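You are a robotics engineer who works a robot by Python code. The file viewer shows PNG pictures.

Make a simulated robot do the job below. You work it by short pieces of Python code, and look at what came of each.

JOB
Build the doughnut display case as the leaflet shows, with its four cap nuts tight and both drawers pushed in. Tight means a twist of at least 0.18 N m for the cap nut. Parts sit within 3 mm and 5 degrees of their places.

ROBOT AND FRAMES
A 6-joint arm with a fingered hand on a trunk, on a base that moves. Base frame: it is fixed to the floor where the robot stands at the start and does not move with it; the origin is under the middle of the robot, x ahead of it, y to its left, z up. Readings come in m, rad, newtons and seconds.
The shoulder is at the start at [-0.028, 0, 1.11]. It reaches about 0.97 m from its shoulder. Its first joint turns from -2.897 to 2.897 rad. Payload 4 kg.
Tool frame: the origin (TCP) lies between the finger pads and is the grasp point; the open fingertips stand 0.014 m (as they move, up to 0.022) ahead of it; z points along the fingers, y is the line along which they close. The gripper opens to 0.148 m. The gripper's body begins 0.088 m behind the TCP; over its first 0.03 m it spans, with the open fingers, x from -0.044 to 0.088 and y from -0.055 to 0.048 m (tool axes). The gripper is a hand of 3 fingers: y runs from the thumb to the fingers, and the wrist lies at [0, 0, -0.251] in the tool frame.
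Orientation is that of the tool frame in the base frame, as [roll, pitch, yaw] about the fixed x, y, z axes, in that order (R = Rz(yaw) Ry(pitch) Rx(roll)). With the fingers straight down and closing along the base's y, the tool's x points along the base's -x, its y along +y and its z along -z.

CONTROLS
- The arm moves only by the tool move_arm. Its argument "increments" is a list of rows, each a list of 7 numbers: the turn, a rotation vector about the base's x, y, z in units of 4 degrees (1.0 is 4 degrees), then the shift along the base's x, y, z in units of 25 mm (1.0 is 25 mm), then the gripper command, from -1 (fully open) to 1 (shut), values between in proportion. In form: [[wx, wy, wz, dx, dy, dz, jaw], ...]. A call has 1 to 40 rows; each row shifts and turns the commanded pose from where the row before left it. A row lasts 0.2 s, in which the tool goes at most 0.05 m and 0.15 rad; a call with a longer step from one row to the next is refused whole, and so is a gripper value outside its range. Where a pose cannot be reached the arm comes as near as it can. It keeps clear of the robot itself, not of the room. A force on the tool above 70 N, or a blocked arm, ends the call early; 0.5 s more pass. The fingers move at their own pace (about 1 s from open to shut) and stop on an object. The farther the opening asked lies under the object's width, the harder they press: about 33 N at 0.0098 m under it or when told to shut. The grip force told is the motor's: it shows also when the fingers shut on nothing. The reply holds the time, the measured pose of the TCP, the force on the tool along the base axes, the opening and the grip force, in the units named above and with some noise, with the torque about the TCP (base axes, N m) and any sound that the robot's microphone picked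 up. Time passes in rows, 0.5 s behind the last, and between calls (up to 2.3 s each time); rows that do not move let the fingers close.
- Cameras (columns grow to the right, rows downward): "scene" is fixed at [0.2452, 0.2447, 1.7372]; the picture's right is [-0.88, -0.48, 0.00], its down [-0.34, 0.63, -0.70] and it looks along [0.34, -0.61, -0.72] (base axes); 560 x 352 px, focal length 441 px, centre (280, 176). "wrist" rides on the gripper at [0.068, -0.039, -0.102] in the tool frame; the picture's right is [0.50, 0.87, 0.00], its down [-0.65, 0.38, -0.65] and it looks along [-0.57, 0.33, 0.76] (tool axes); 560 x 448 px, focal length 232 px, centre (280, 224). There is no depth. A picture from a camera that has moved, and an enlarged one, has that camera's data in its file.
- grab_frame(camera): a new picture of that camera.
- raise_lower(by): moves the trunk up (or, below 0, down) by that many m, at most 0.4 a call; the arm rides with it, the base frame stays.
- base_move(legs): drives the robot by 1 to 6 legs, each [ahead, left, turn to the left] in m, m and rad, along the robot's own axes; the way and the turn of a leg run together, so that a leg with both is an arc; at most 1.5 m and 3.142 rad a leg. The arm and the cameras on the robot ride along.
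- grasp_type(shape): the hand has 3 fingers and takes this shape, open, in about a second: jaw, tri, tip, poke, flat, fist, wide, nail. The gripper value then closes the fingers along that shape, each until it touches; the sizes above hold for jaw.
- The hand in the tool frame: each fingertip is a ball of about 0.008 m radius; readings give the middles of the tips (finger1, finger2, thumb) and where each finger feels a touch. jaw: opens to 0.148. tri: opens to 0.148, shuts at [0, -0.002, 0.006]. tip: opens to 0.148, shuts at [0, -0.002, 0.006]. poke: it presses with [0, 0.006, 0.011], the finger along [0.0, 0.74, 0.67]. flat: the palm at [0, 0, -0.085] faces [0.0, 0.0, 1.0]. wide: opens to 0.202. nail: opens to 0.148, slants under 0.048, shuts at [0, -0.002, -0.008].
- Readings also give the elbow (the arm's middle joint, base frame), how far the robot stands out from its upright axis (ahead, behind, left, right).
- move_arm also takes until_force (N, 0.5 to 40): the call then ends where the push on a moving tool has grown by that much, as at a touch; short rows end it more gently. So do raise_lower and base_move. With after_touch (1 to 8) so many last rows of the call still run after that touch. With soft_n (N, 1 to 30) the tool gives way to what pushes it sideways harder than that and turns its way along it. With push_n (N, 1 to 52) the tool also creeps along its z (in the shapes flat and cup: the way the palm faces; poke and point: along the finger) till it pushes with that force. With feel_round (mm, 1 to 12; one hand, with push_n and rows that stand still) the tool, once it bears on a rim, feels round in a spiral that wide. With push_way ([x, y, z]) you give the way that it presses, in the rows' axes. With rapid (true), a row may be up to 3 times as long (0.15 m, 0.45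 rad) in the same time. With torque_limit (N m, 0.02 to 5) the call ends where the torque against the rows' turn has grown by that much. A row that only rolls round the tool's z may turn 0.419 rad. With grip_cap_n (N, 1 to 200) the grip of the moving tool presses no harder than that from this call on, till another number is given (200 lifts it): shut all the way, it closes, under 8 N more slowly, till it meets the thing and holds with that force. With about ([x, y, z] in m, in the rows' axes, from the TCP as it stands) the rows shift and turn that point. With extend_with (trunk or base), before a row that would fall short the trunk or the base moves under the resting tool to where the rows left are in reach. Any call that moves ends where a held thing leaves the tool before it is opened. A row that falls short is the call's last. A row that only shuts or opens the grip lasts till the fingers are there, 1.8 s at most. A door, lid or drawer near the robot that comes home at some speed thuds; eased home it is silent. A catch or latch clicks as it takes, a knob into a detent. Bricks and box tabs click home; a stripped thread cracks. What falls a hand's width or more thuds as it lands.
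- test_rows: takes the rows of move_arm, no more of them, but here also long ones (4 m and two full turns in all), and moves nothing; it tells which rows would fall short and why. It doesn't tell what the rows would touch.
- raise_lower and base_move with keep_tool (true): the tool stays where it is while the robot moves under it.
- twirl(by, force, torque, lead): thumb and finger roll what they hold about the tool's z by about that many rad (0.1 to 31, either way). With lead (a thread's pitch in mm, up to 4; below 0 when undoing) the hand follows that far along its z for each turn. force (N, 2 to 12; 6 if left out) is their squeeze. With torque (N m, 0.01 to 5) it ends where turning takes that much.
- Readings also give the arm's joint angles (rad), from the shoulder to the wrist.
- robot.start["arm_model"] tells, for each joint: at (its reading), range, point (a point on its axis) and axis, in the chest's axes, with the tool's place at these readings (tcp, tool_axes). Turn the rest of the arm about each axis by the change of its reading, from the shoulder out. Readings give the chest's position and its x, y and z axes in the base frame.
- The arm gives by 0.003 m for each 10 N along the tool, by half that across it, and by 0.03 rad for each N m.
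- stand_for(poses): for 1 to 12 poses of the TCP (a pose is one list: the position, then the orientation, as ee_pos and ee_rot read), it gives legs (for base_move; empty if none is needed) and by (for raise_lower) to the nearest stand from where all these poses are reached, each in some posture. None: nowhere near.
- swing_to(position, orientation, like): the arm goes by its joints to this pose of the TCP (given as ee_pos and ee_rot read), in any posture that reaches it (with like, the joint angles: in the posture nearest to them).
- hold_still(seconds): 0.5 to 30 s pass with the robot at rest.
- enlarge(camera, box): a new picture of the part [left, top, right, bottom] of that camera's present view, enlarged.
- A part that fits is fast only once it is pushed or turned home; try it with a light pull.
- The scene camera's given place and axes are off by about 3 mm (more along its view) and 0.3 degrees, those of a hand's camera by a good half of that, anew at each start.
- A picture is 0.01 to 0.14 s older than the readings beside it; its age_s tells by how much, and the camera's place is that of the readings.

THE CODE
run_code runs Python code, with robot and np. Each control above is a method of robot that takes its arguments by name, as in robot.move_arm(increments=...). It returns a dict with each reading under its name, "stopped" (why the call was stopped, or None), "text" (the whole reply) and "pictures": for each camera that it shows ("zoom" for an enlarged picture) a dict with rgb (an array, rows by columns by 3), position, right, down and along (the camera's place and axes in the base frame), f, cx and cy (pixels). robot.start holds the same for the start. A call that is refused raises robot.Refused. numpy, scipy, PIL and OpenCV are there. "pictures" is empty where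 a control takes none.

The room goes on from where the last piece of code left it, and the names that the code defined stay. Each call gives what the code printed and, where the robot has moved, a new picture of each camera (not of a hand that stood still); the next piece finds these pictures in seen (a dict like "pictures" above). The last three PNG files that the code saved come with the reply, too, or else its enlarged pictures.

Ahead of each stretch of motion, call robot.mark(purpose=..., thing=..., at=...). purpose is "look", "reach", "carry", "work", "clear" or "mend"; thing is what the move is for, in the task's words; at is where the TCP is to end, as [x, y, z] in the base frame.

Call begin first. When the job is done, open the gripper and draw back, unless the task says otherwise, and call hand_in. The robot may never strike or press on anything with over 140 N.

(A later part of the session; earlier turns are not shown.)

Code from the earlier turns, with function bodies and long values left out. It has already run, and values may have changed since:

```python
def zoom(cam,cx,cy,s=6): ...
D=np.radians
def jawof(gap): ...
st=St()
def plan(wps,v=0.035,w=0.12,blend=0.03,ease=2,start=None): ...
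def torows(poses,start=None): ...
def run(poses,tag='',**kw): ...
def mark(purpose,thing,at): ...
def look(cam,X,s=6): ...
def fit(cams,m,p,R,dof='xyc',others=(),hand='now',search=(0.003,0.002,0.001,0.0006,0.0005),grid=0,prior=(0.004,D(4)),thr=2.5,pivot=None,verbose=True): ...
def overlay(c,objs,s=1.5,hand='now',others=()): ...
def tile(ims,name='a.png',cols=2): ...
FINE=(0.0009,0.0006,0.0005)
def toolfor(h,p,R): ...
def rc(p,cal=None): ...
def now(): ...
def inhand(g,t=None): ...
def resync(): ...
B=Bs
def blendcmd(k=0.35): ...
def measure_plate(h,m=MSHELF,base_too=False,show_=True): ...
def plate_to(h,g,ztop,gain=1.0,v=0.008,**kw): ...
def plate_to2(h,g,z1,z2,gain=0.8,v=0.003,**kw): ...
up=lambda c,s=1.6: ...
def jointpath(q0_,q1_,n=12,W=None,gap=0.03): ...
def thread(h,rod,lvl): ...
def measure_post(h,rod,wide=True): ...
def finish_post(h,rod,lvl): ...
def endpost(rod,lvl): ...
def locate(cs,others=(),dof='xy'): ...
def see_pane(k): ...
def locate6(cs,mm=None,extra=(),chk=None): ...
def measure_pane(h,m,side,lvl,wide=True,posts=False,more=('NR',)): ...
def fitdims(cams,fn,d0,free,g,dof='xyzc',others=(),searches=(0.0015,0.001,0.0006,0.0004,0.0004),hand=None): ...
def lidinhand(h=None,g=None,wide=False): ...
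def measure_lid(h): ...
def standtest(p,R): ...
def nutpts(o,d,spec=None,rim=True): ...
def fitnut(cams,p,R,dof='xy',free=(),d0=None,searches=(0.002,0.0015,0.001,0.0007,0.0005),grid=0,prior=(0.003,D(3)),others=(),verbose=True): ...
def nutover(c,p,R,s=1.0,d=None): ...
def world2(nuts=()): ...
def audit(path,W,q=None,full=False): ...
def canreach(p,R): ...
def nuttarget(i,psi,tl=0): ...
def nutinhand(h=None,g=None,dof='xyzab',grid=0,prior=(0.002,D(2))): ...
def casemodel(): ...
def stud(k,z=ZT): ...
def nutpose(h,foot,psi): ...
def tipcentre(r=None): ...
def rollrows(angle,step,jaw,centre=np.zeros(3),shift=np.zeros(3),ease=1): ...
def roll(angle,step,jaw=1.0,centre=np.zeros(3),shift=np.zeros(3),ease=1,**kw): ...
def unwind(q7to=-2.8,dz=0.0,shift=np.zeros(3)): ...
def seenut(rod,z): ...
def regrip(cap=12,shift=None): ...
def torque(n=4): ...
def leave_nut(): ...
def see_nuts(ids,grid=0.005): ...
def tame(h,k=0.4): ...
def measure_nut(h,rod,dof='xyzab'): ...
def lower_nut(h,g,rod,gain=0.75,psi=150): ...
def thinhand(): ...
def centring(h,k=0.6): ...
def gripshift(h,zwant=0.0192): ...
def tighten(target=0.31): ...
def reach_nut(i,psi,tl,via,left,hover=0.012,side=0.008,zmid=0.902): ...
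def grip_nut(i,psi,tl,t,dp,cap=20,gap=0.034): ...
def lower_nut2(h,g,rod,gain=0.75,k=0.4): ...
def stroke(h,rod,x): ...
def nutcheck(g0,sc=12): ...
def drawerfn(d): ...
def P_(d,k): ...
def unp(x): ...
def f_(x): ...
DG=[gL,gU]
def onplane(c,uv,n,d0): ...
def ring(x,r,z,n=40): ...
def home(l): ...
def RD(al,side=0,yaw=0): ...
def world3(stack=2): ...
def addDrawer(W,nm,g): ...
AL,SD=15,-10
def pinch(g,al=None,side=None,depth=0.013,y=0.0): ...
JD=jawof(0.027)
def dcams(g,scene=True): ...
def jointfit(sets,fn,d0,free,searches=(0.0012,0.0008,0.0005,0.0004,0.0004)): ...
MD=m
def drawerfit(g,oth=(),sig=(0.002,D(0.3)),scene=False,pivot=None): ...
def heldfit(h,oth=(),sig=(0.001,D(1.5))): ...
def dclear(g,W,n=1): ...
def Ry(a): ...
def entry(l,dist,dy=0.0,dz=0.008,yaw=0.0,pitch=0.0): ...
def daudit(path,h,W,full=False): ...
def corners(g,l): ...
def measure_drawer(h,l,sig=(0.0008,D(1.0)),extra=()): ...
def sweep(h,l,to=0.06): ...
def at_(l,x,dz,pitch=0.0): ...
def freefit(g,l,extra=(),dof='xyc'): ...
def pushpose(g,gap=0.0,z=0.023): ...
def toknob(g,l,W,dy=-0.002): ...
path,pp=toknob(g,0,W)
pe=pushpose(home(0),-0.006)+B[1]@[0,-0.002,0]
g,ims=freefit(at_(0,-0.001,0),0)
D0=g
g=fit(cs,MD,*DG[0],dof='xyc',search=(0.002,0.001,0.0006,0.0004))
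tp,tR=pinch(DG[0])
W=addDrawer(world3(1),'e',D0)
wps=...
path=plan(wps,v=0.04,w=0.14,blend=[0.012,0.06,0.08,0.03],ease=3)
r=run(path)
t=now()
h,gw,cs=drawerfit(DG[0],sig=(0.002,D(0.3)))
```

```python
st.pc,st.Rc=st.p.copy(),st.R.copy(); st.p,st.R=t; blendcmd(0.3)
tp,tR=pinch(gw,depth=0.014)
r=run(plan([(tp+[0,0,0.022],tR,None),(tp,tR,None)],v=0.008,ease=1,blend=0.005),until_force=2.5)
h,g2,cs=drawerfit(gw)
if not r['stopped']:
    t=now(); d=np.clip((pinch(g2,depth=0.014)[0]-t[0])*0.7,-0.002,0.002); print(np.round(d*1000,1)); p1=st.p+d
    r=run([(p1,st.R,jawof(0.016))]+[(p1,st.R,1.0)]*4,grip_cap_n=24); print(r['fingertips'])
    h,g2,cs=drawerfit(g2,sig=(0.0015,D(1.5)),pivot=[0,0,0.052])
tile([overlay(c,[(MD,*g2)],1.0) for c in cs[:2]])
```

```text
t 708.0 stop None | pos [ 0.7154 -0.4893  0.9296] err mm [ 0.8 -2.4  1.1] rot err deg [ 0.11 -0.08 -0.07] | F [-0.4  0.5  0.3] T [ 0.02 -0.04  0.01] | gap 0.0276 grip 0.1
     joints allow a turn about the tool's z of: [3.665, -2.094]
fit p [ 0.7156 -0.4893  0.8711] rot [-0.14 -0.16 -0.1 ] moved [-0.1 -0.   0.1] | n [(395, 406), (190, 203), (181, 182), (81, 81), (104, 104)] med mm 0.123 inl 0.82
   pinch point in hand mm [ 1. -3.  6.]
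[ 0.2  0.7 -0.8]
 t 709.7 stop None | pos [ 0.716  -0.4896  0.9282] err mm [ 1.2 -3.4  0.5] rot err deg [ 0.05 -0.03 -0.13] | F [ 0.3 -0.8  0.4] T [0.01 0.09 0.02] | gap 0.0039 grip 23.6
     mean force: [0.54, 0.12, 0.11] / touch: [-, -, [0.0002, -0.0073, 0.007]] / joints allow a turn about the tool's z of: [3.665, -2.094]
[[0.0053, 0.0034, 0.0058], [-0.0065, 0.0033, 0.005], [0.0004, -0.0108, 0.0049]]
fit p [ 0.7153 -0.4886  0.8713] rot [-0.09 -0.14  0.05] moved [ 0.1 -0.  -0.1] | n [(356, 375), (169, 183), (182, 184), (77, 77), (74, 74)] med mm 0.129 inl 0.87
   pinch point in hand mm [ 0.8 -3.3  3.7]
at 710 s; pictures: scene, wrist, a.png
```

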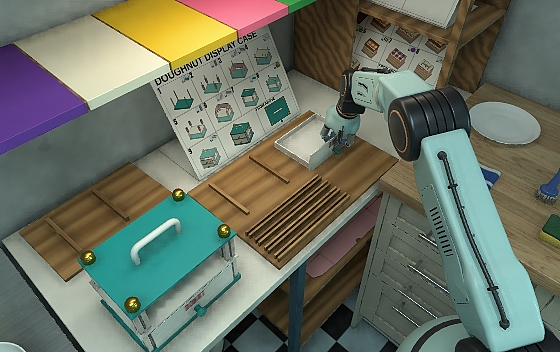

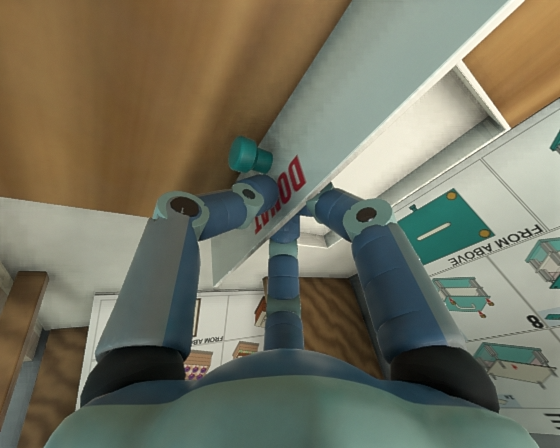

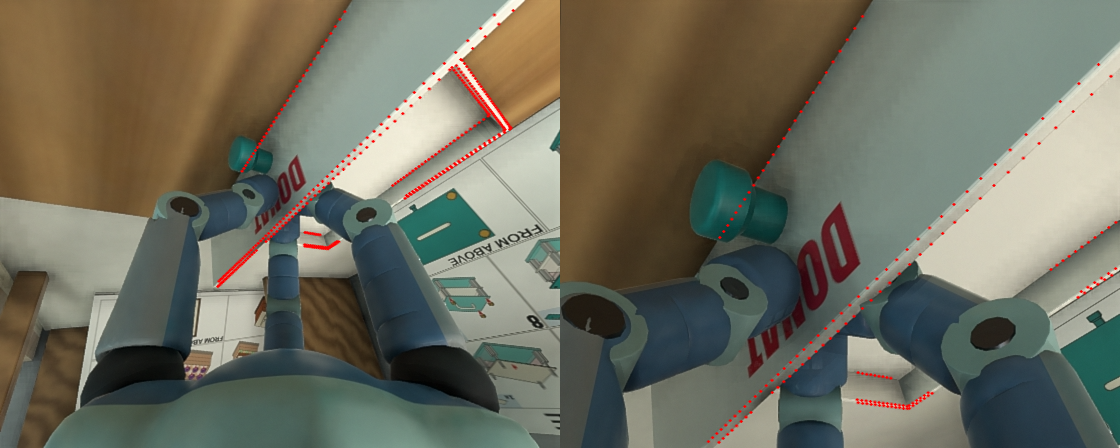

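```python
hD=h; resync(); mark('carry','drawer',toolfor(hD,*at_(1,-0.031,0))[0])
r=run(plan([(st.p+[0,0,0.04],None,None)],v=0.012,ease=2),grip_cap_n=28); print(r['fingertips'])
h,g2,cs=heldfit(hD,sig=(0.001,D(2.5))); c=look('scene',g2[0]+[0.06,0,0.02],4.5); tile([overlay(c,[(MD,*g2)],1.0) for c in cs[:1]+[c]])
hD=h; resync(); W=addDrawer(world3(0),'e',D0)
G_=[(np.array([0.56,-0.33,0.965]),Ry(D(3))),(np.array([0.44,-0.16,0.975]),B[1]@Ry(D(4))),(np.array([0.44,-0.02,0.97]),B[1]@Ry(D(3))),entry(1,-0.022,-0.002,0.012,D(-2.5))]
wps=[(*toolfor(hD,*x),None) for x in G_]
path=plan(wps,v=0.026,w=0.06,blend=[0.06,0.05,0.04],ease=3); daudit(path,hD,W,True); print(robot.test_rows(increments=torows(path))['text'])
```

```text
t 711.3 stop None | pos [ 0.715  -0.4877  0.969 ] err mm [-0.3  0.8  1. ] rot err deg [ 0.01  0.11 -0.04] | F [ 0.3 -0.3 -2. ] T [-0.01  0.1  -0.03] | gap 0.0048 grip 27.7
     touch: [[0.0199, 0.0048, -0.0129], -, [0.0002, -0.0059, 0.0054]] / joints allow a turn about the tool's z of: [3.665, -2.269]
[[0.0055, 0.0038, 0.0055], [-0.0055, 0.004, 0.0051], [-0.0005, -0.01, 0.0055]]
fit p [ 0.714  -0.4868  0.9139] rot [-0.77  1.28  1.15] moved [-0.1 -0.1  0. ] | n [(360, 382), (163, 179), (184, 187), (69, 69), (64, 68)] med mm 0.159 inl 0.83
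   pinch point in hand mm [ 0.9 -2.5  3.2]
   drawer [ 0.714  -0.4868  0.9139] rot deg [-0.77  1.28  1.15]
[ 0.71  -0.482  0.971] (28.0, 'rack') (84.5, 'rboard', 'f2.2') [ 1.18  0.24  0.74 -0.75] 0.0
[ 0.702 -0.473  0.974] (29.9, 'rack') (87.4, 'rboard', 'f2.2') [ 1.25  0.25  0.72 -0.76] 0.0
[ 0.689 -0.46   0.979] (33.3, 'rack') (91.8, 'rboard', 'f2.2') [ 1.34  0.25  0.69 -0.76] 0.0
[ 0.671 -0.442  0.984] (38.6, 'rack') (97.6, 'rboard', 'f2.2') [ 1.45  0.26  0.65 -0.76] 0.0
[ 0.654 -0.424  0.99 ] (43.7, 'rack') (100.1, 'rack', 'f0.2') [ 1.55  0.26  0.62 -0.76] 0.0
[ 0.637 -0.407  0.996] (48.7, 'rack') (99.2, 'rack', 'f2.2') [ 1.64  0.27  0.6  -0.76] 0.0
[ 0.619 -0.389  1.002] (53.7, 'rack') (100.0, 'rack', 'f2.2') [ 1.72  0.27  0.57 -0.75] 0.0
[ 0.602 -0.371  1.008] (58.4, 'rack') (104.0, 'rack', 'f2.2') [ 1.81  0.27  0.56 -0.74] 0.0
[ 0.585 -0.353  1.013] (62.3, 'counter') (109.2, 'rack', 'f2.2') [ 1.88  0.27  0.54 -0.73] 0.0
[ 0.569 -0.334  1.017] (55.6, 'counter') (113.9, 'rack', 'f2.2') [ 1.96  0.26  0.53 -0.71] 0.0
[ 0.553 -0.315  1.02 ] (58.2, 'counter') (119.3, 'rack', 'f2.2') [ 2.03  0.26  0.51 -0.69] 0.0
[ 0.538 -0.295  1.023] (69.8, 'counter') (124.7, 'rack', 'f0.2') [ 2.1   0.25  0.5  -0.66] 0.0
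[ 0.523 -0.274  1.024] (73.1, 'rack') (129.6, 'rack', 'f0.2') [ 2.16  0.23  0.49 -0.62] 0.0
[ 0.508 -0.253  1.025] (74.0, 'rack') (135.7, 'rack', 'f0.2') [ 2.22  0.22  0.48 -0.58] 0.0
[ 0.494 -0.232  1.027] (74.9, 'rack') (143.0, 'rack', 'f0.2') [ 2.28  0.2   0.47 -0.53] 0.0
[ 0.479 -0.212  1.028] (75.8, 'rack') (151.3, 'rack', 'f0.2') [ 2.33  0.17  0.47 -0.47] 0.0
[ 0.465 -0.191  1.029] (64.8, 'x3') (160.1, 'rack', 'f0.2') [ 2.38  0.14  0.47 -0.39] 0.0
[ 0.454 -0.169  1.03 ] (46.9, 'x3') (167.3, 'rack', 'f0.2') [ 2.42  0.1   0.47 -0.3 ] 0.0
[ 0.447 -0.145  1.03 ] (34.4, 'x3') (162.8, 'x7', 'f0.0') [ 2.45  0.05  0.48 -0.19] 0.0
[ 0.443 -0.121  1.029] (32.4, 'x3') (157.9, 'x7', 'f0.0') [ 2.46 -0.    0.49 -0.06] 0.0
[ 0.443 -0.096  1.029] (32.0, 'x3') (153.3, 'x7', 'f0.1') [ 2.46 -0.06  0.5   0.09] 0.0
[ 0.443 -0.07   1.028] (31.2, 'x3') (151.0, 'x7', 'f0.1') [ 2.45 -0.12  0.51  0.22] 0.0
[ 0.443 -0.045  1.027] (30.5, 'x3') (150.4, 'x7', 'f0.1') [ 2.44 -0.17  0.52  0.36] 0.0
[ 0.442 -0.019  1.025] (29.3, 'x3') (149.8, 'x7', 'f0.1') [ 2.42 -0.22  0.54  0.5 ] 0.0
[0.442 0.006 1.024] (27.7, 'x3') (149.0, 'x7', 'f0.1') [ 2.4  -0.28  0.56  0.63] 0.0
[0.443 0.031 1.022] (25.6, 'x3') (148.1, 'x7', 'f0.1') [ 2.37 -0.33  0.57  0.76] 0.0
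[0.443 0.057 1.02 ] (23.6, 'x3') (147.2, 'x7', 'f0.1') [ 2.34 -0.37  0.59  0.88] 0.0
[0.443 0.076 1.018] (22.1, 'x3') (146.6, 'x7', 'f0.1') [ 2.31 -0.4   0.61  0.97] 0.0
[0.443 0.088 1.017] (21.1, 'x3') (146.1, 'x7', 'f0.1') [ 2.29 -0.42  0.62  1.02] 0.0
[0.443 0.095 1.017] (20.6, 'x3') (145.9, 'x7', 'f0.1') [ 2.28 -0.43  0.63  1.04] 0.0
rows 30 drawer (20.6, 'x3') hand (84.5, 'rboard', 'f2.2') ik 0.0 q [ 0.81  0.02  0.    2.28 -0.43  0.63  1.04]
every row is in reach
fingertips at the last pose, as now bent (base frame): [[0.459, -0.023, 1.012], [0.456, -0.032, 1.014], [0.444, -0.024, 1.008]]
at 711 s; pictures: scene, wrist, a.png
```

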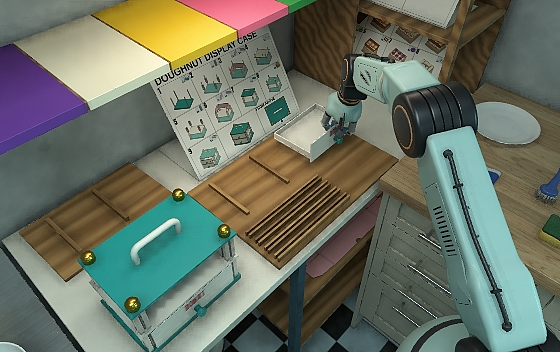

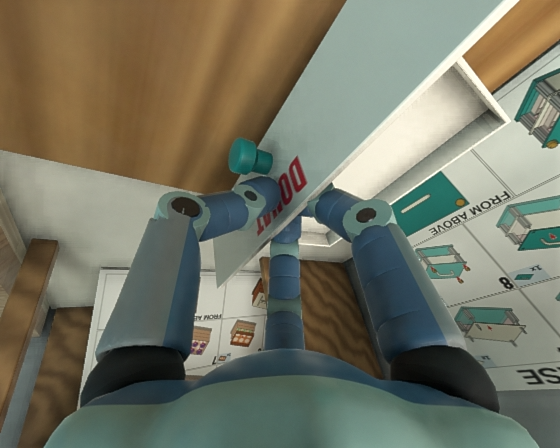

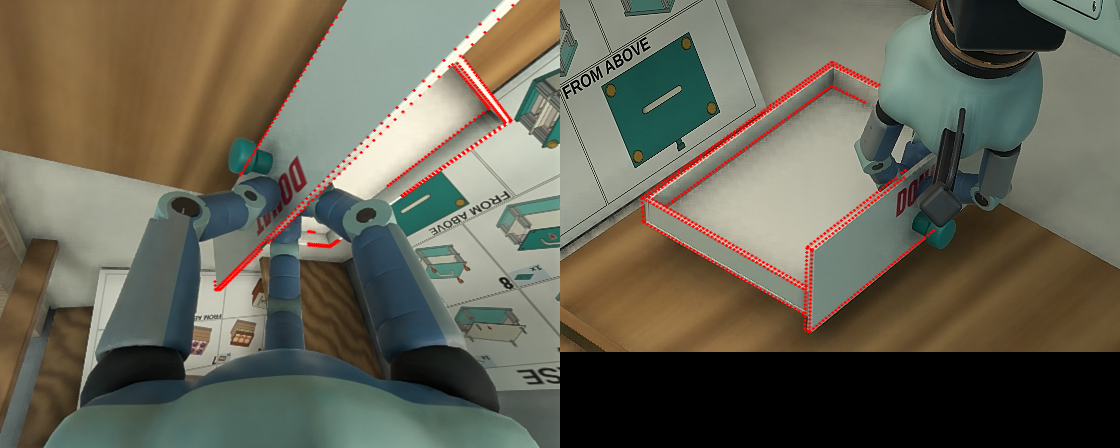

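```python
G_[-1]=entry(1,-0.018,-0.002,0.012,D(-3))
path=plan([(*toolfor(hD,*x),None) for x in G_],v=0.026,w=0.06,blend=[0.06,0.05,0.04],ease=3); daudit(path,hD,W)
r=run(path); EX=[(MD,*D0)]
h,g,Y,ims=measure_drawer(hD,1,extra=EX); tile(ims)
```

```text
rows 30 drawer (17.5, 'x3') hand (84.5, 'rboard', 'f2.2') ik 0.0 q [ 0.82  0.03  0.    2.27 -0.42  0.64  1.05]
 t 717.8 stop None | pos [0.4464 0.0948 1.0157] err mm [ 0.4 -1.3 -1.2] rot err deg [0.25 0.01 0.15] | F [ 1.1  0.2 -2.2] T [-0.01  0.12  0.01] | gap 0.005 grip 28.1
     touch: [[0.0199, 0.0048, -0.0133], -, [-0.0004, -0.0043, 0.0059]] / joints allow a turn about the tool's z of: [1.92, -4.014]
   wrist place error mm [-0.24  0.52  0.87] [-0.05  0.07  0.21] score 0.81
   back-left [-20.5  -0.8   7.6] back-right [-26.2  -0.7   8.6] front mid [-165.2    3.5   11.1] rot [-0.26  1.24 -1.71]
fit p [0.4443 0.0944 0.9615] rot [-0.33  1.37 -0.57] moved [-0.4  0.1  0.5] | n [(342, 367), (181, 182), (61, 88), (225, 242), (190, 212), (61, 76), (38, 64)] med mm 0.135 inl 0.82
   back-left [-22.2  -0.9   8.6] back-right [-28.2  -0.8   9.7] front mid [-167.     3.6   12.5] rot [-0.32  1.37 -1.79]
   pinch point in hand mm [ 0.6 -3.1  0.9] lean 21.0
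at 718 s; pictures: scene, wrist, a.png
```

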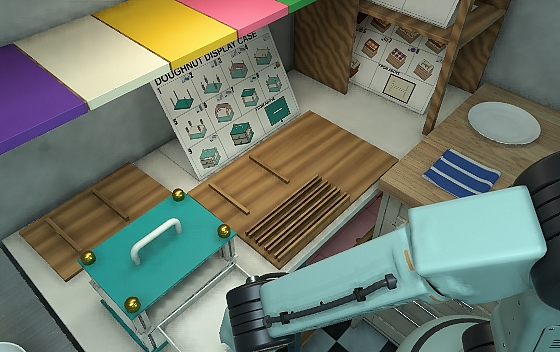

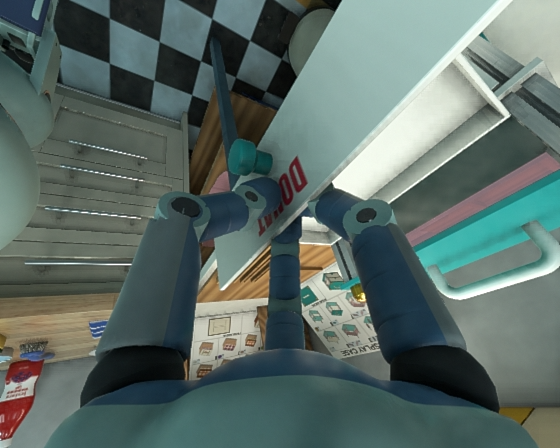

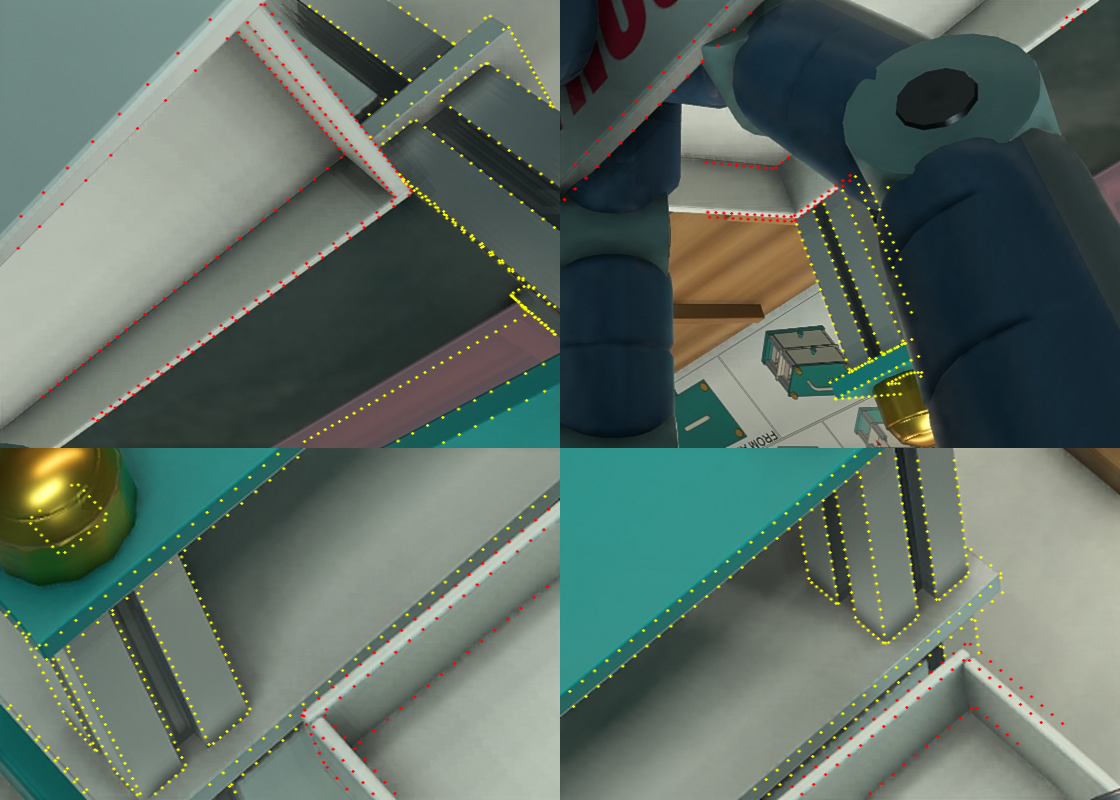

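```python
hD=h; blendcmd(0.3)
path=plan([(*toolfor(hD,*entry(1,-0.004,-0.0022,0.009,D(-3))),None)],v=0.007,w=0.03,ease=1)
r=run(path,until_force=3.0)
h,g,Y,ims=measure_drawer(hD,1,sig=(0.0005,D(0.5)),extra=EX); tile(ims)
```

```text
t 719.0 stop None | pos [0.4605 0.0952 1.013 ] err mm [-0.8 -0.8  0.9] rot err deg [-0.13 -0.08  0.08] | F [ 0.3  0.2 -2.4] T [-0.03  0.14 -0.02] | gap 0.005 grip 28.2
     touch: [[0.0198, 0.0046, -0.0123], -, [-0.0004, -0.005, 0.0064]] / joints allow a turn about the tool's z of: [1.92, -4.014]
   wrist place error mm [ 0.66 -0.54  0.59] [-0.09  0.27  0.19] score 0.82
   back-left [-3.4 -2.4  7.4] back-right [-12.3  -2.2   8.6] front mid [-149.6    4.4    8.1] rot [-0.35  0.05 -2.68]
fit p [0.4621 0.0955 0.9567] rot [-0.44 -0.03 -1.49] moved [-0. -0.  0.] | n [(359, 371), (185, 185), (87, 97), (248, 249), (124, 240), (50, 97), (28, 87)] med mm 0.15 inl 0.74
   back-left [-2.9 -2.4  7.1] back-right [-11.9  -2.2   8.6] front mid [-149.2    4.4    7.8] rot [-0.44 -0.02 -2.71]
   pinch point in hand mm [ 1.1 -1.7  3.2] lean 20.9
at 719 s; pictures: scene, wrist, a.png
```

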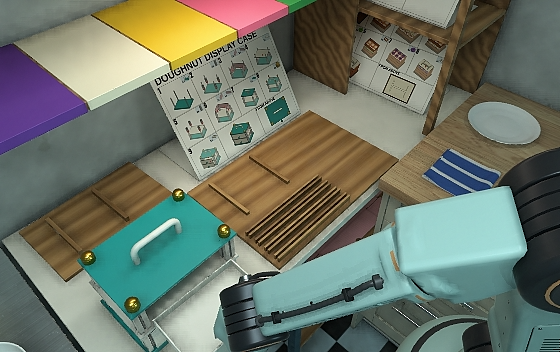

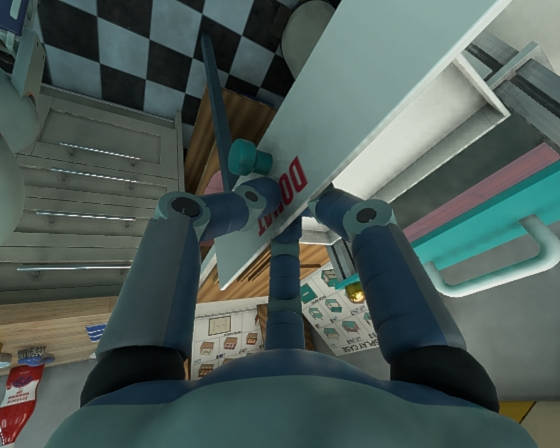

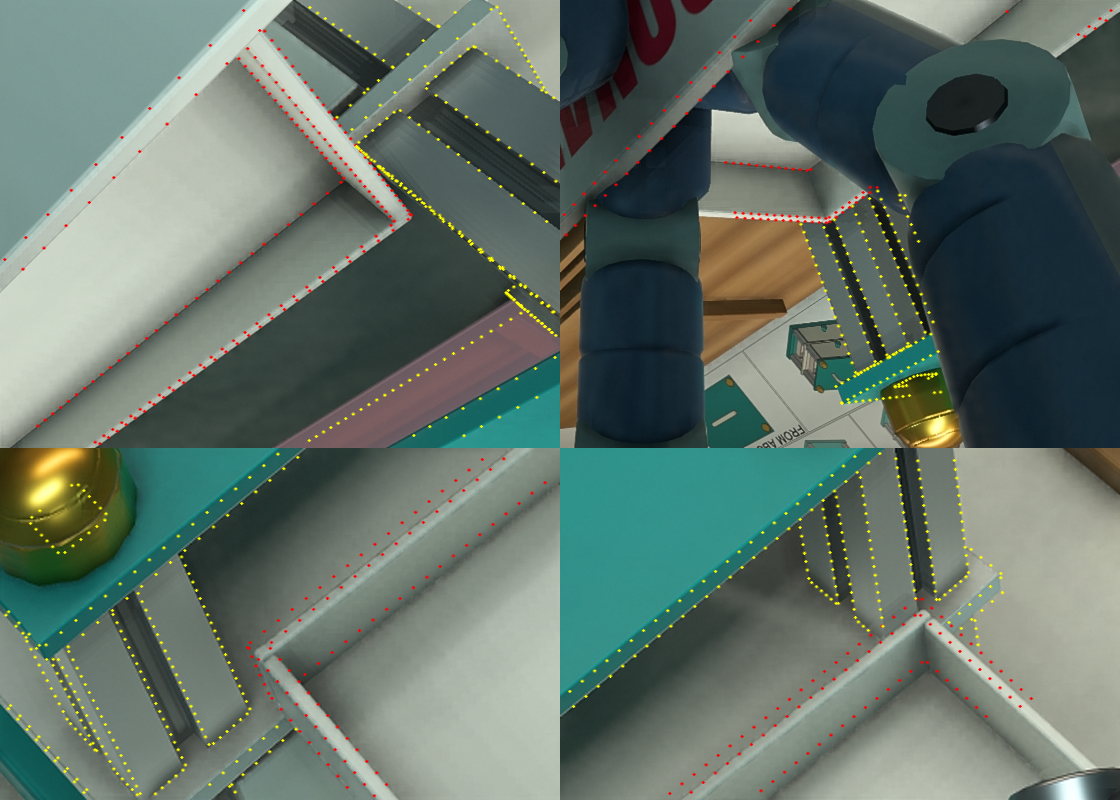

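```python
hD=inhand((g[0]+B[1]@[-0.0015,0,0],g[1]),(st.p,st.R)); blendcmd(0.1); l=1
G_=[entry(l,0.002,-0.0024,0.009,D(-3.1)),entry(l,0.007,0.0016,0.009,D(-3.1)),entry(l,0.014,0.0016,0.008,D(-2.4)),entry(l,0.032,0.0006,0.007,D(-0.6)),entry(l,0.06,0.0003,0.006,0),at_(l,-0.040,0.0045),at_(l,-0.032,0.0035),at_(l,-0.032,-0.001)]
path=plan([(*toolfor(hD,*x),None) for x in G_],v=0.0042,w=0.025,blend=0.001,ease=1); daudit(path[-4:],hD,W); print(len(path))
r=run(path,until_force=3.2)
h,g,Y,ims=measure_drawer(hD,1,sig=(0.0005,D(0.8)),extra=EX); tile(ims)
```

```text
rows 4 drawer (-1.1, 'x3') hand (10.0, 'x7', 'f0.1') ik 0.0 q [ 1.01  0.29  0.    1.96 -0.34  0.58  0.76]
31
 t 725.9 stop stopped in row 31: the force on the tool changed by as much as was asked; the commanded pose now lies on the row's line, as far along as the tool got | pos [0.581  0.0917 1.0076] err mm [ 1.5 -1.5  3.9] rot err deg [ 0.13 -0.57 -0.18] | F [ 0.  -1.2 -1.6] T [-0.02  0.12 -0.05] | gap 0.005 grip 28.1
     touch: [[0.0193, 0.004, -0.0122], -, [0.0009, -0.0055, 0.0059]] / joints allow a turn about the tool's z of: [2.269, -3.665] / stopped in row 31: the force on the tool changed by as much as was asked; the commanded pose now lies on the row's line, as far along as the tool got
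   wrist place error mm [-1.17 -0.13  0.03] [-0.13 -0.14  0.02] score 0.86
   back-left [112.1   1.1   4.3] back-right [114.    1.1   5. ] front mid [-28.8  -0.4   1.2] rot [-0.19 -1.41  0.6 ]
fit p [0.581  0.0932 0.9513] rot [-0.17 -1.29  1.81] moved [-1.3  0.2  1.1] | n [(256, 272), (106, 108), (82, 113), (167, 178), (42, 52), (54, 69)] med mm 0.101 inl 0.84
   back-left [110.5   1.    5.2] back-right [112.5   1.    5.8] front mid [-30.4  -0.5   2.3] rot [-0.18 -1.28  0.59]
   pinch point in hand mm [ 0.3 -2.5  2. ] lean 20.1
at 726 s; pictures: scene, wrist, a.png
```

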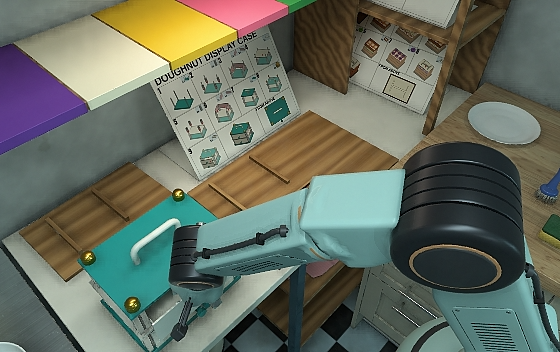

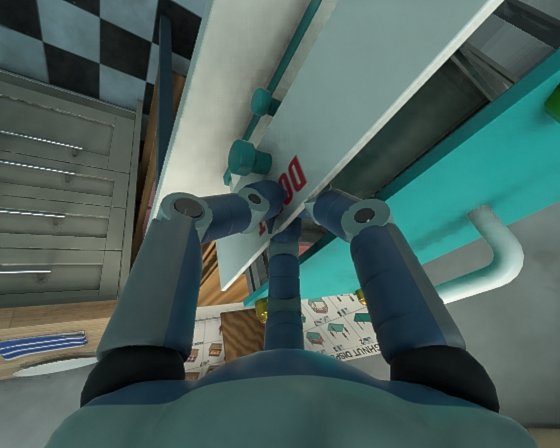

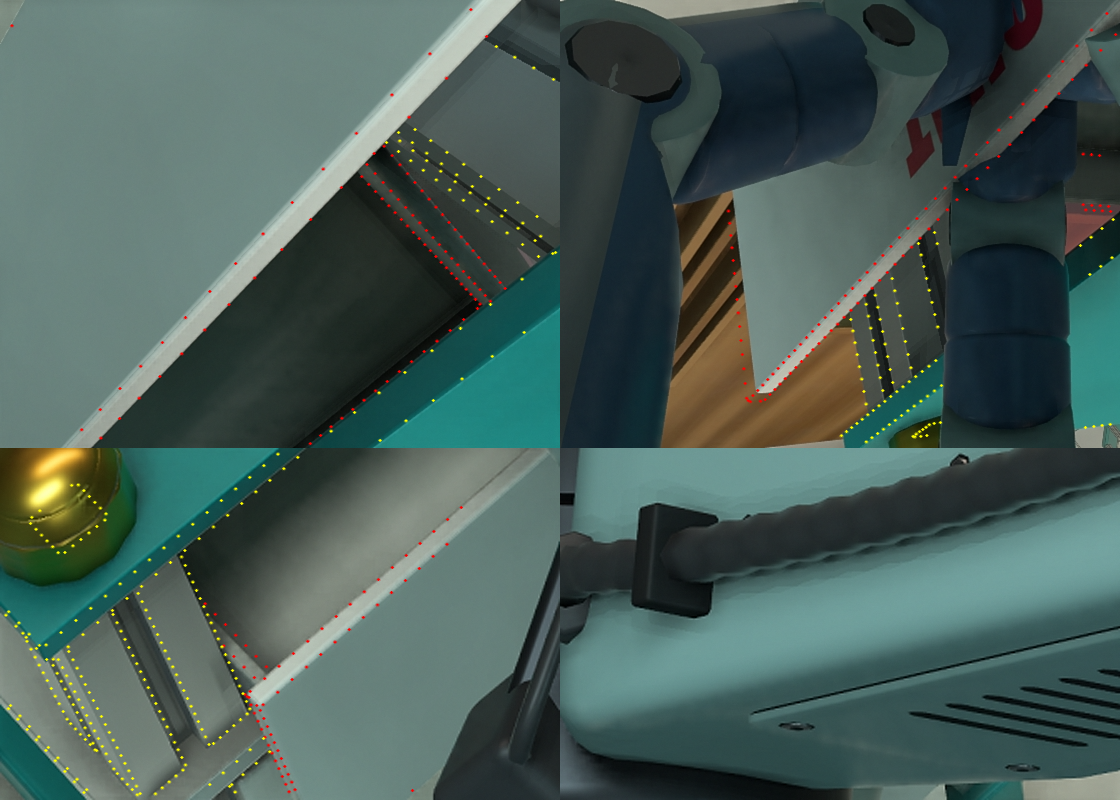

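```python
resync(); mark('clear','drawer',st.p+[0,0,0.028]); p1=st.p+[0,0,-0.0015]
r=run([(p1,st.R,1.0),(p1+[0.0005,0,0],st.R,jawof(0.019))]); print(r['fingertips'])
g,ims=freefit(at_(1,-0.030,0),1,extra=EX); tile(ims)
blendcmd(0.2); W=addDrawer(addDrawer(world3(0),'e',D0),'d',g); path,pp=toknob(g,1,W,dy=0.0005)
```

```text
t 727.3 stop None | pos [0.5812 0.0942 1.0048] err mm [0.1 0.6 0.6] rot err deg [-0.06 -0.11 -0.03] | F [-0.6  0.2 -0.1] T [-0.02  0.   -0.03] | gap 0.0184 grip 0.1
     joints allow a turn about the tool's z of: [2.269, -3.665]
[[0.015, 0.0087, 0.0059], [-0.0151, 0.0088, 0.0059], [0.0003, -0.0179, 0.0067]]
fit p [0.5817 0.0934 0.949 ] rot [-0.   -0.    2.05] moved [ 0.5 -0.   0. ] | n [(60, 66), (74, 92)] med mm 0.115 inl 0.83
   back-left [110.8   1.8   0. ] back-right [113.5   1.8   0. ] front mid [-29.7  -0.3   0. ] rot [-0.   -0.    0.83]
   wrist place error mm [-1.22 -1.21 -1.23] [-0.08 -0.03  0.16] score 0.86
[0.58  0.094 1.011] 0.019 [(-0.7, 'd.0', 'f1.2'), (6.7, 'x7', 'f0.1')] [ 1.96 -0.34  0.59  0.76] 0.0
[0.58  0.094 1.025] 0.019 [(3.4, 'd.0', 'f0.2'), (6.7, 'x7', 'f0.2')] [ 1.94 -0.32  0.62  0.74] 0.0
[0.577 0.094 1.035] 0.018 [(8.9, 'd.0', 'f2.2'), (10.2, 'x7', 'f0.2')] [ 1.94 -0.32  0.65  0.72] 0.0
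[0.565 0.094 1.034] 0.015 [(7.8, 'd.0', 'f0.2'), (23.3, 'x7', 'f0.2')] [ 1.98 -0.33  0.64  0.74] 0.0
[0.552 0.094 1.033] 0.011 [(14.0, 'd.0', 'f0.2'), (37.1, 'x7', 'f0.2')] [ 2.02 -0.35  0.62  0.76] 0.0
[0.542 0.093 1.028] 0.008 [(21.5, 'd.0', 'f0.2'), (36.5, 'd.knob', 'f0.2')] [ 2.06 -0.38  0.61  0.78] 0.0
[0.535 0.093 1.02 ] 0.006 [(27.2, 'd.0', 'f0.2'), (30.1, 'd.knob', 'f0.2')] [ 2.08 -0.4   0.58  0.81] 0.0
[0.532 0.093 1.007] 0.003 [(21.2, 'd.knob', 'f0.2'), (30.9, 'd.0', 'f0.2')] [ 2.11 -0.43  0.55  0.85] 0.0
[0.53  0.093 0.994] 0.001 [(14.9, 'd.knob', 'f0.2'), (33.1, 'd.0', 'f0.1')] [ 2.12 -0.46  0.52  0.89] 0.0
[0.532 0.093 0.982] 0.0 [(10.7, 'd.knob', 'f0.2'), (30.9, 'd.0', 'f0.1')] [ 2.13 -0.48  0.49  0.92] 0.0
[0.535 0.093 0.976] 0.0 [(7.8, 'd.knob', 'f0.2'), (27.8, 'd.0', 'f0.0')] [ 2.13 -0.5   0.48  0.93] 0.0
at 727 s; pictures: scene, wrist, a.png
```

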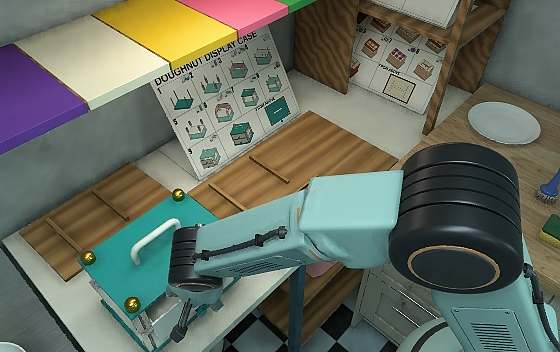

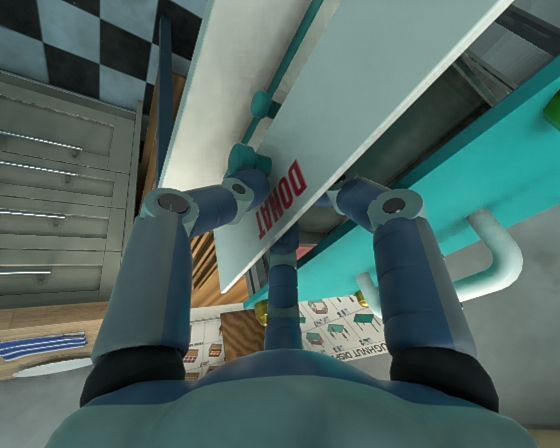

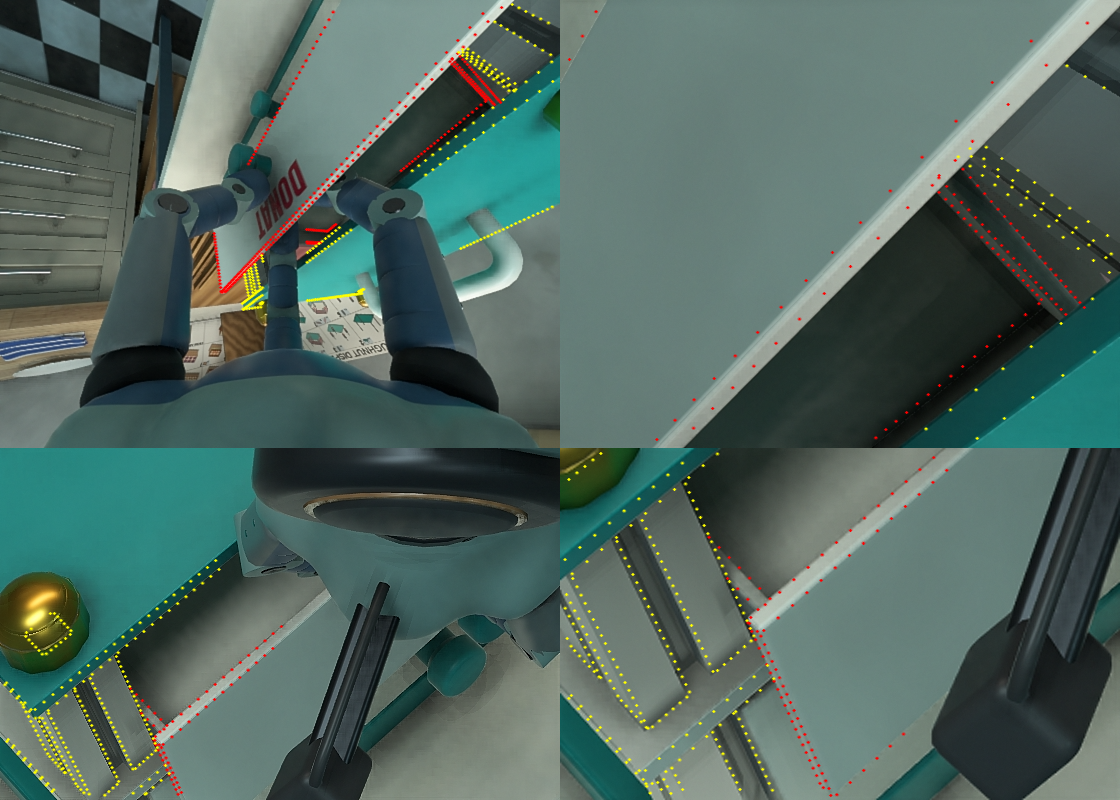

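```python
mark('reach','drawer',pp); r=run(path,grip_cap_n=12)
pe=pushpose(home(1),-0.006)+B[1]@[0,0.001,0]
mark('work','drawer',pe)
r=run(plan([(pe,None,None)],v=0.003,ease=1),until_force=3.5); print(r['fingertips'])
g,ims=freefit(at_(1,-0.001,0),1,extra=EX); tile(ims)
```

```text
t 730.0 stop None | pos [0.5361 0.0932 0.9757] err mm [ 1.4  0.2 -0.3] rot err deg [-0.03  0.42 -0.55] | F [ 0.1  0.2 -0.5] T [-0.03 -0.02  0.03] | gap 0.0 grip 11.5
     joints allow a turn about the tool's z of: [2.094, -3.84]
 t 733.5 stop stopped in row 15: the force on the tool changed by as much as was asked; the commanded pose now lies on the row's line, as far along as the tool got | pos [0.5738 0.0928 0.9772] err mm [-4.7 -2.5  1.2] rot err deg [ 0.08  0.42 -0.38] | F [-1.9  1.4  0.9] T [-0.01  0.02  0.06] | gap 0.0 grip 12.5
     joints allow a turn about the tool's z of: [2.094, -3.84] / stopped in row 15: the force on the tool changed by as much as was asked; the commanded pose now lies on the row's line, as far along as the tool got
[[0.0062, 0.0031, 0.0061], [-0.0065, 0.0028, 0.0052], [-0.0004, -0.0063, 0.0055]]
fit p [0.612  0.0939 0.9489] rot [-0.  -0.   0.9] moved [-0.2  0.3  0. ] | n [(56, 62), (55, 59)] med mm 0.096 inl 0.88
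   back-left [143.   -1.2  -0. ] back-right [141.9  -1.2  -0. ] front mid [ 0.6 -0.4 -0. ] rot [-0.   -0.   -0.32]
   wrist place error mm [-2.21 -0.73  0.  ] [-0.06  0.11 -0.14] score 0.88
at 734 s; pictures: scene, wrist, a.png
```

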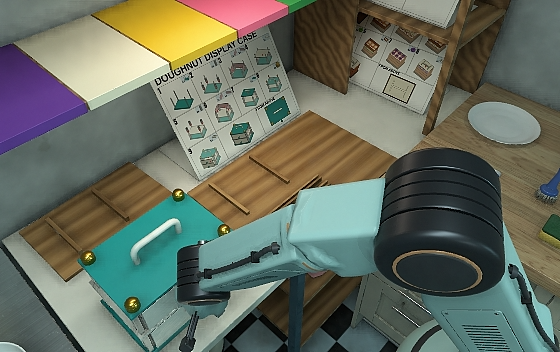

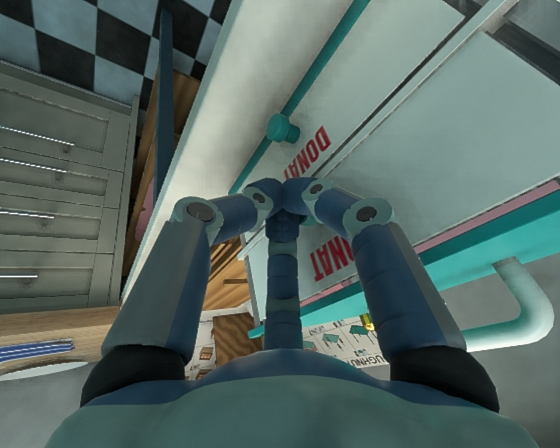

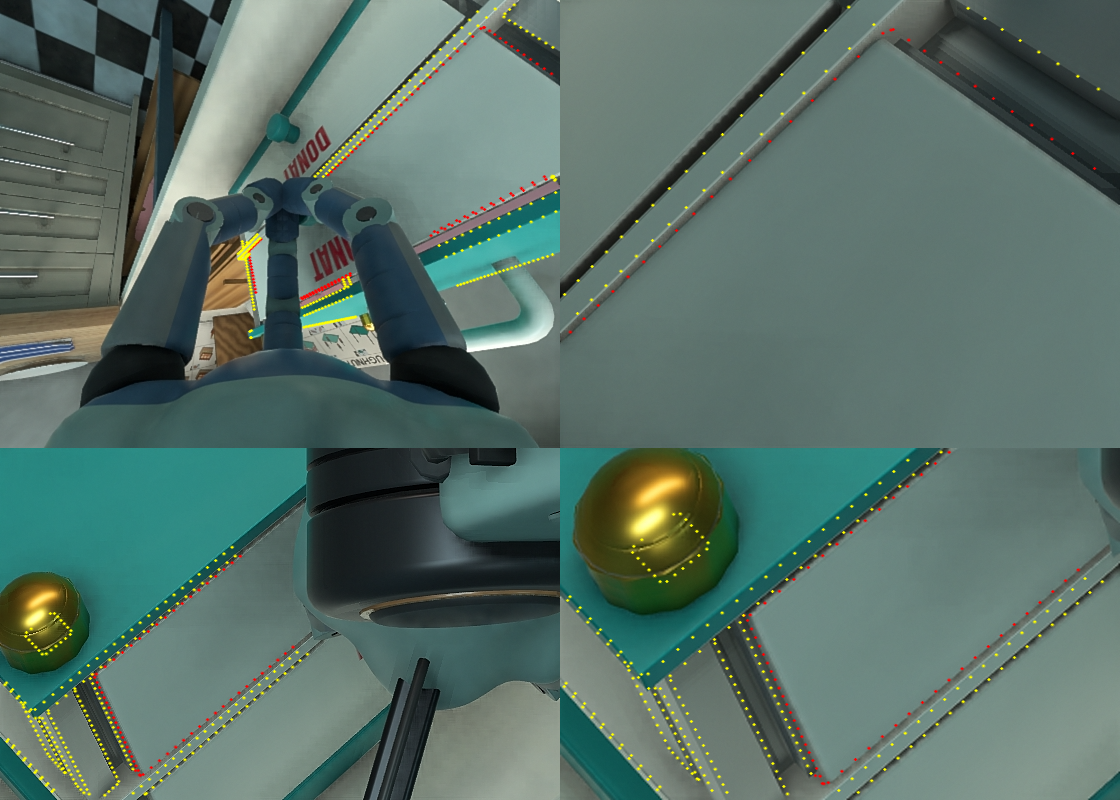

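```python
D1=g; resync(); W=addDrawer(addDrawer(world3(0),'e',D0),'d',D1)
e_=np.array([0.50,-0.15,1.09])
path=plan([(st.p+[-0.035,0,0.004],None,None),(np.array([0.505,0.03,1.03]),RD(15,-6),jawof(0.05)),(e_,RD(8,0),-1.0)],v=0.03,w=0.1,blend=[0.02,0.05],ease=3)
out,q=audit(path,W,full=True)
if min(o[1][0] for o in out[1:])>8 and max(o[2] for o in out)<1e-3:
    mark('clear','drawer',e_); r=run(path)
    mm=casemodel(); cs=[look('scene',B[0]+[0,0,0.08],2.1),look('scene',home(1)[0]+[0,-0.06,0.0],5),look('scene',home(1)[0]+[0,0.07,0.0],5)]
    gb=fit(cs,mm,*B,dof='xyc',search=FINE,others=[(MD,*D0),(MD,*D1)]); print('case from start mm',np.round(np.linalg.norm(gb[0][:2]-[0.7421,0.0962])*1000,1))
    for l,g in enumerate((D0,D1)):
        g2=fit(cs,MD,*g,dof='xyc',search=FINE,others=[(mm,*B)]); corners(g2,l)
    tile([up(cs[0],2)],'a.png'); tile([overlay(c,[(MD,*D0),(MD,*D1)],1.0,others=[(mm,*B)]) for c in cs[1:]],'b.png')
    tile([up(rc(zoom('scene',228,103,3.2)),2)],'c.png')
```

```text
[0.566 0.095 0.977] (302, (3.6, 'd.knob', 'f1.2'), np.float64(0.0), np.float64(2.03), np.float64(0.51), np.float64(0.84))
[0.552 0.094 0.979] (315, (17.1, 'd.knob', 'f1.2'), np.float64(0.0), np.float64(2.07), np.float64(0.5), np.float64(0.87))
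[0.536 0.088 0.985] (325, (32.6, 'd.knob', 'f0.2'), np.float64(0.0), np.float64(2.11), np.float64(0.51), np.float64(0.85))
[0.525 0.068 1.001] (324, (47.1, 'd.knob', 'f0.2'), np.float64(0.0), np.float64(2.14), np.float64(0.54), np.float64(0.69))
[0.515 0.047 1.016] (322, (60.5, 'd.knob', 'f0.2'), np.float64(0.0), np.float64(2.16), np.float64(0.58), np.float64(0.54))
[0.508 0.023 1.029] (320, (72.9, 'x7', 'f0.2'), np.float64(0.0), np.float64(2.18), np.float64(0.62), np.float64(0.39))
[ 0.504 -0.002  1.04 ] (316, (73.9, 'x7', 'f0.2'), np.float64(0.0), np.float64(2.18), np.float64(0.65), np.float64(0.25))
[ 0.503 -0.029  1.05 ] (312, (73.6, 'x7', 'f0.2'), np.float64(0.0), np.float64(2.18), np.float64(0.69), np.float64(0.12))
[ 0.503 -0.056  1.059] (308, (74.3, 'x7', 'f0.2'), np.float64(0.0), np.float64(2.17), np.float64(0.73), np.float64(-0.01))
[ 0.502 -0.083  1.068] (304, (73.6, 'nutNR', 'f0.2'), np.float64(0.0), np.float64(2.15), np.float64(0.78), np.float64(-0.13))
[ 0.501 -0.11   1.077] (300, (76.7, 'nutNR', 'f0.2'), np.float64(0.0), np.float64(2.12), np.float64(0.83), np.float64(-0.23))
[ 0.501 -0.13   1.083] (298, (82.8, 'nutNR', 'f0.2'), np.float64(0.0), np.float64(2.1), np.float64(0.87), np.float64(-0.3))
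[ 0.5   -0.143  1.088] (296, (88.4, 'nutNR', 'f0.2'), np.float64(0.0), np.float64(2.08), np.float64(0.9), np.float64(-0.34))
[ 0.5  -0.15  1.09] (295, (91.6, 'nutNR', 'f0.2'), np.float64(0.0), np.float64(2.07), np.float64(0.91), np.float64(-0.36))
rows 14 wall shelf 295 nearest (3.6, 'd.knob', 'f1.2') ik 0.0 q end [ 1.74  0.06  0.    2.07  0.22  0.91 -0.36]
 t 737.3 stop None | pos [ 0.5031 -0.149   1.087 ] err mm [ 3.1  1.  -3. ] rot err deg [-0.23 -0.23 -0.11] | F [0.  0.3 0.4] T [ 0.    0.02 -0.03] | gap 0.1475 grip 0.1
     joints allow a turn about the tool's z of: [3.316, -2.618]
fit p [0.6958 0.0963 0.8743] rot [0.  0.  1.1] moved [0.6 0.2 0. ] | n [(1107, 1188), (293, 317), (510, 548)] med mm 0.27 inl 0.53
case from start mm 46.3
fit p [0.6113 0.0939 0.8743] rot [ 0.   -0.    1.18] moved [-0.  -0.1  0. ] | n [(200, 203), (76, 99), (136, 144)] med mm 0.205 inl 0.68
   back-left [141.9  -0.5   0. ] back-right [141.7  -0.5   0. ] front mid [-0.1 -0.4  0. ] rot [ 0.   -0.   -0.04]
fit p [0.6124 0.0931 0.9489] rot [-0.   -0.    1.05] moved [ 0.4 -0.8  0. ] | n [(164, 184), (102, 127), (90, 97)] med mm 0.199 inl 0.71
   back-left [143.2  -1.6  -0. ] back-right [142.6  -1.6  -0. ] front mid [ 1.  -1.2 -0. ] rot [-0.   -0.   -0.17]
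at 737 s; pictures: scene, wrist, a.png, b.png, c.png
```

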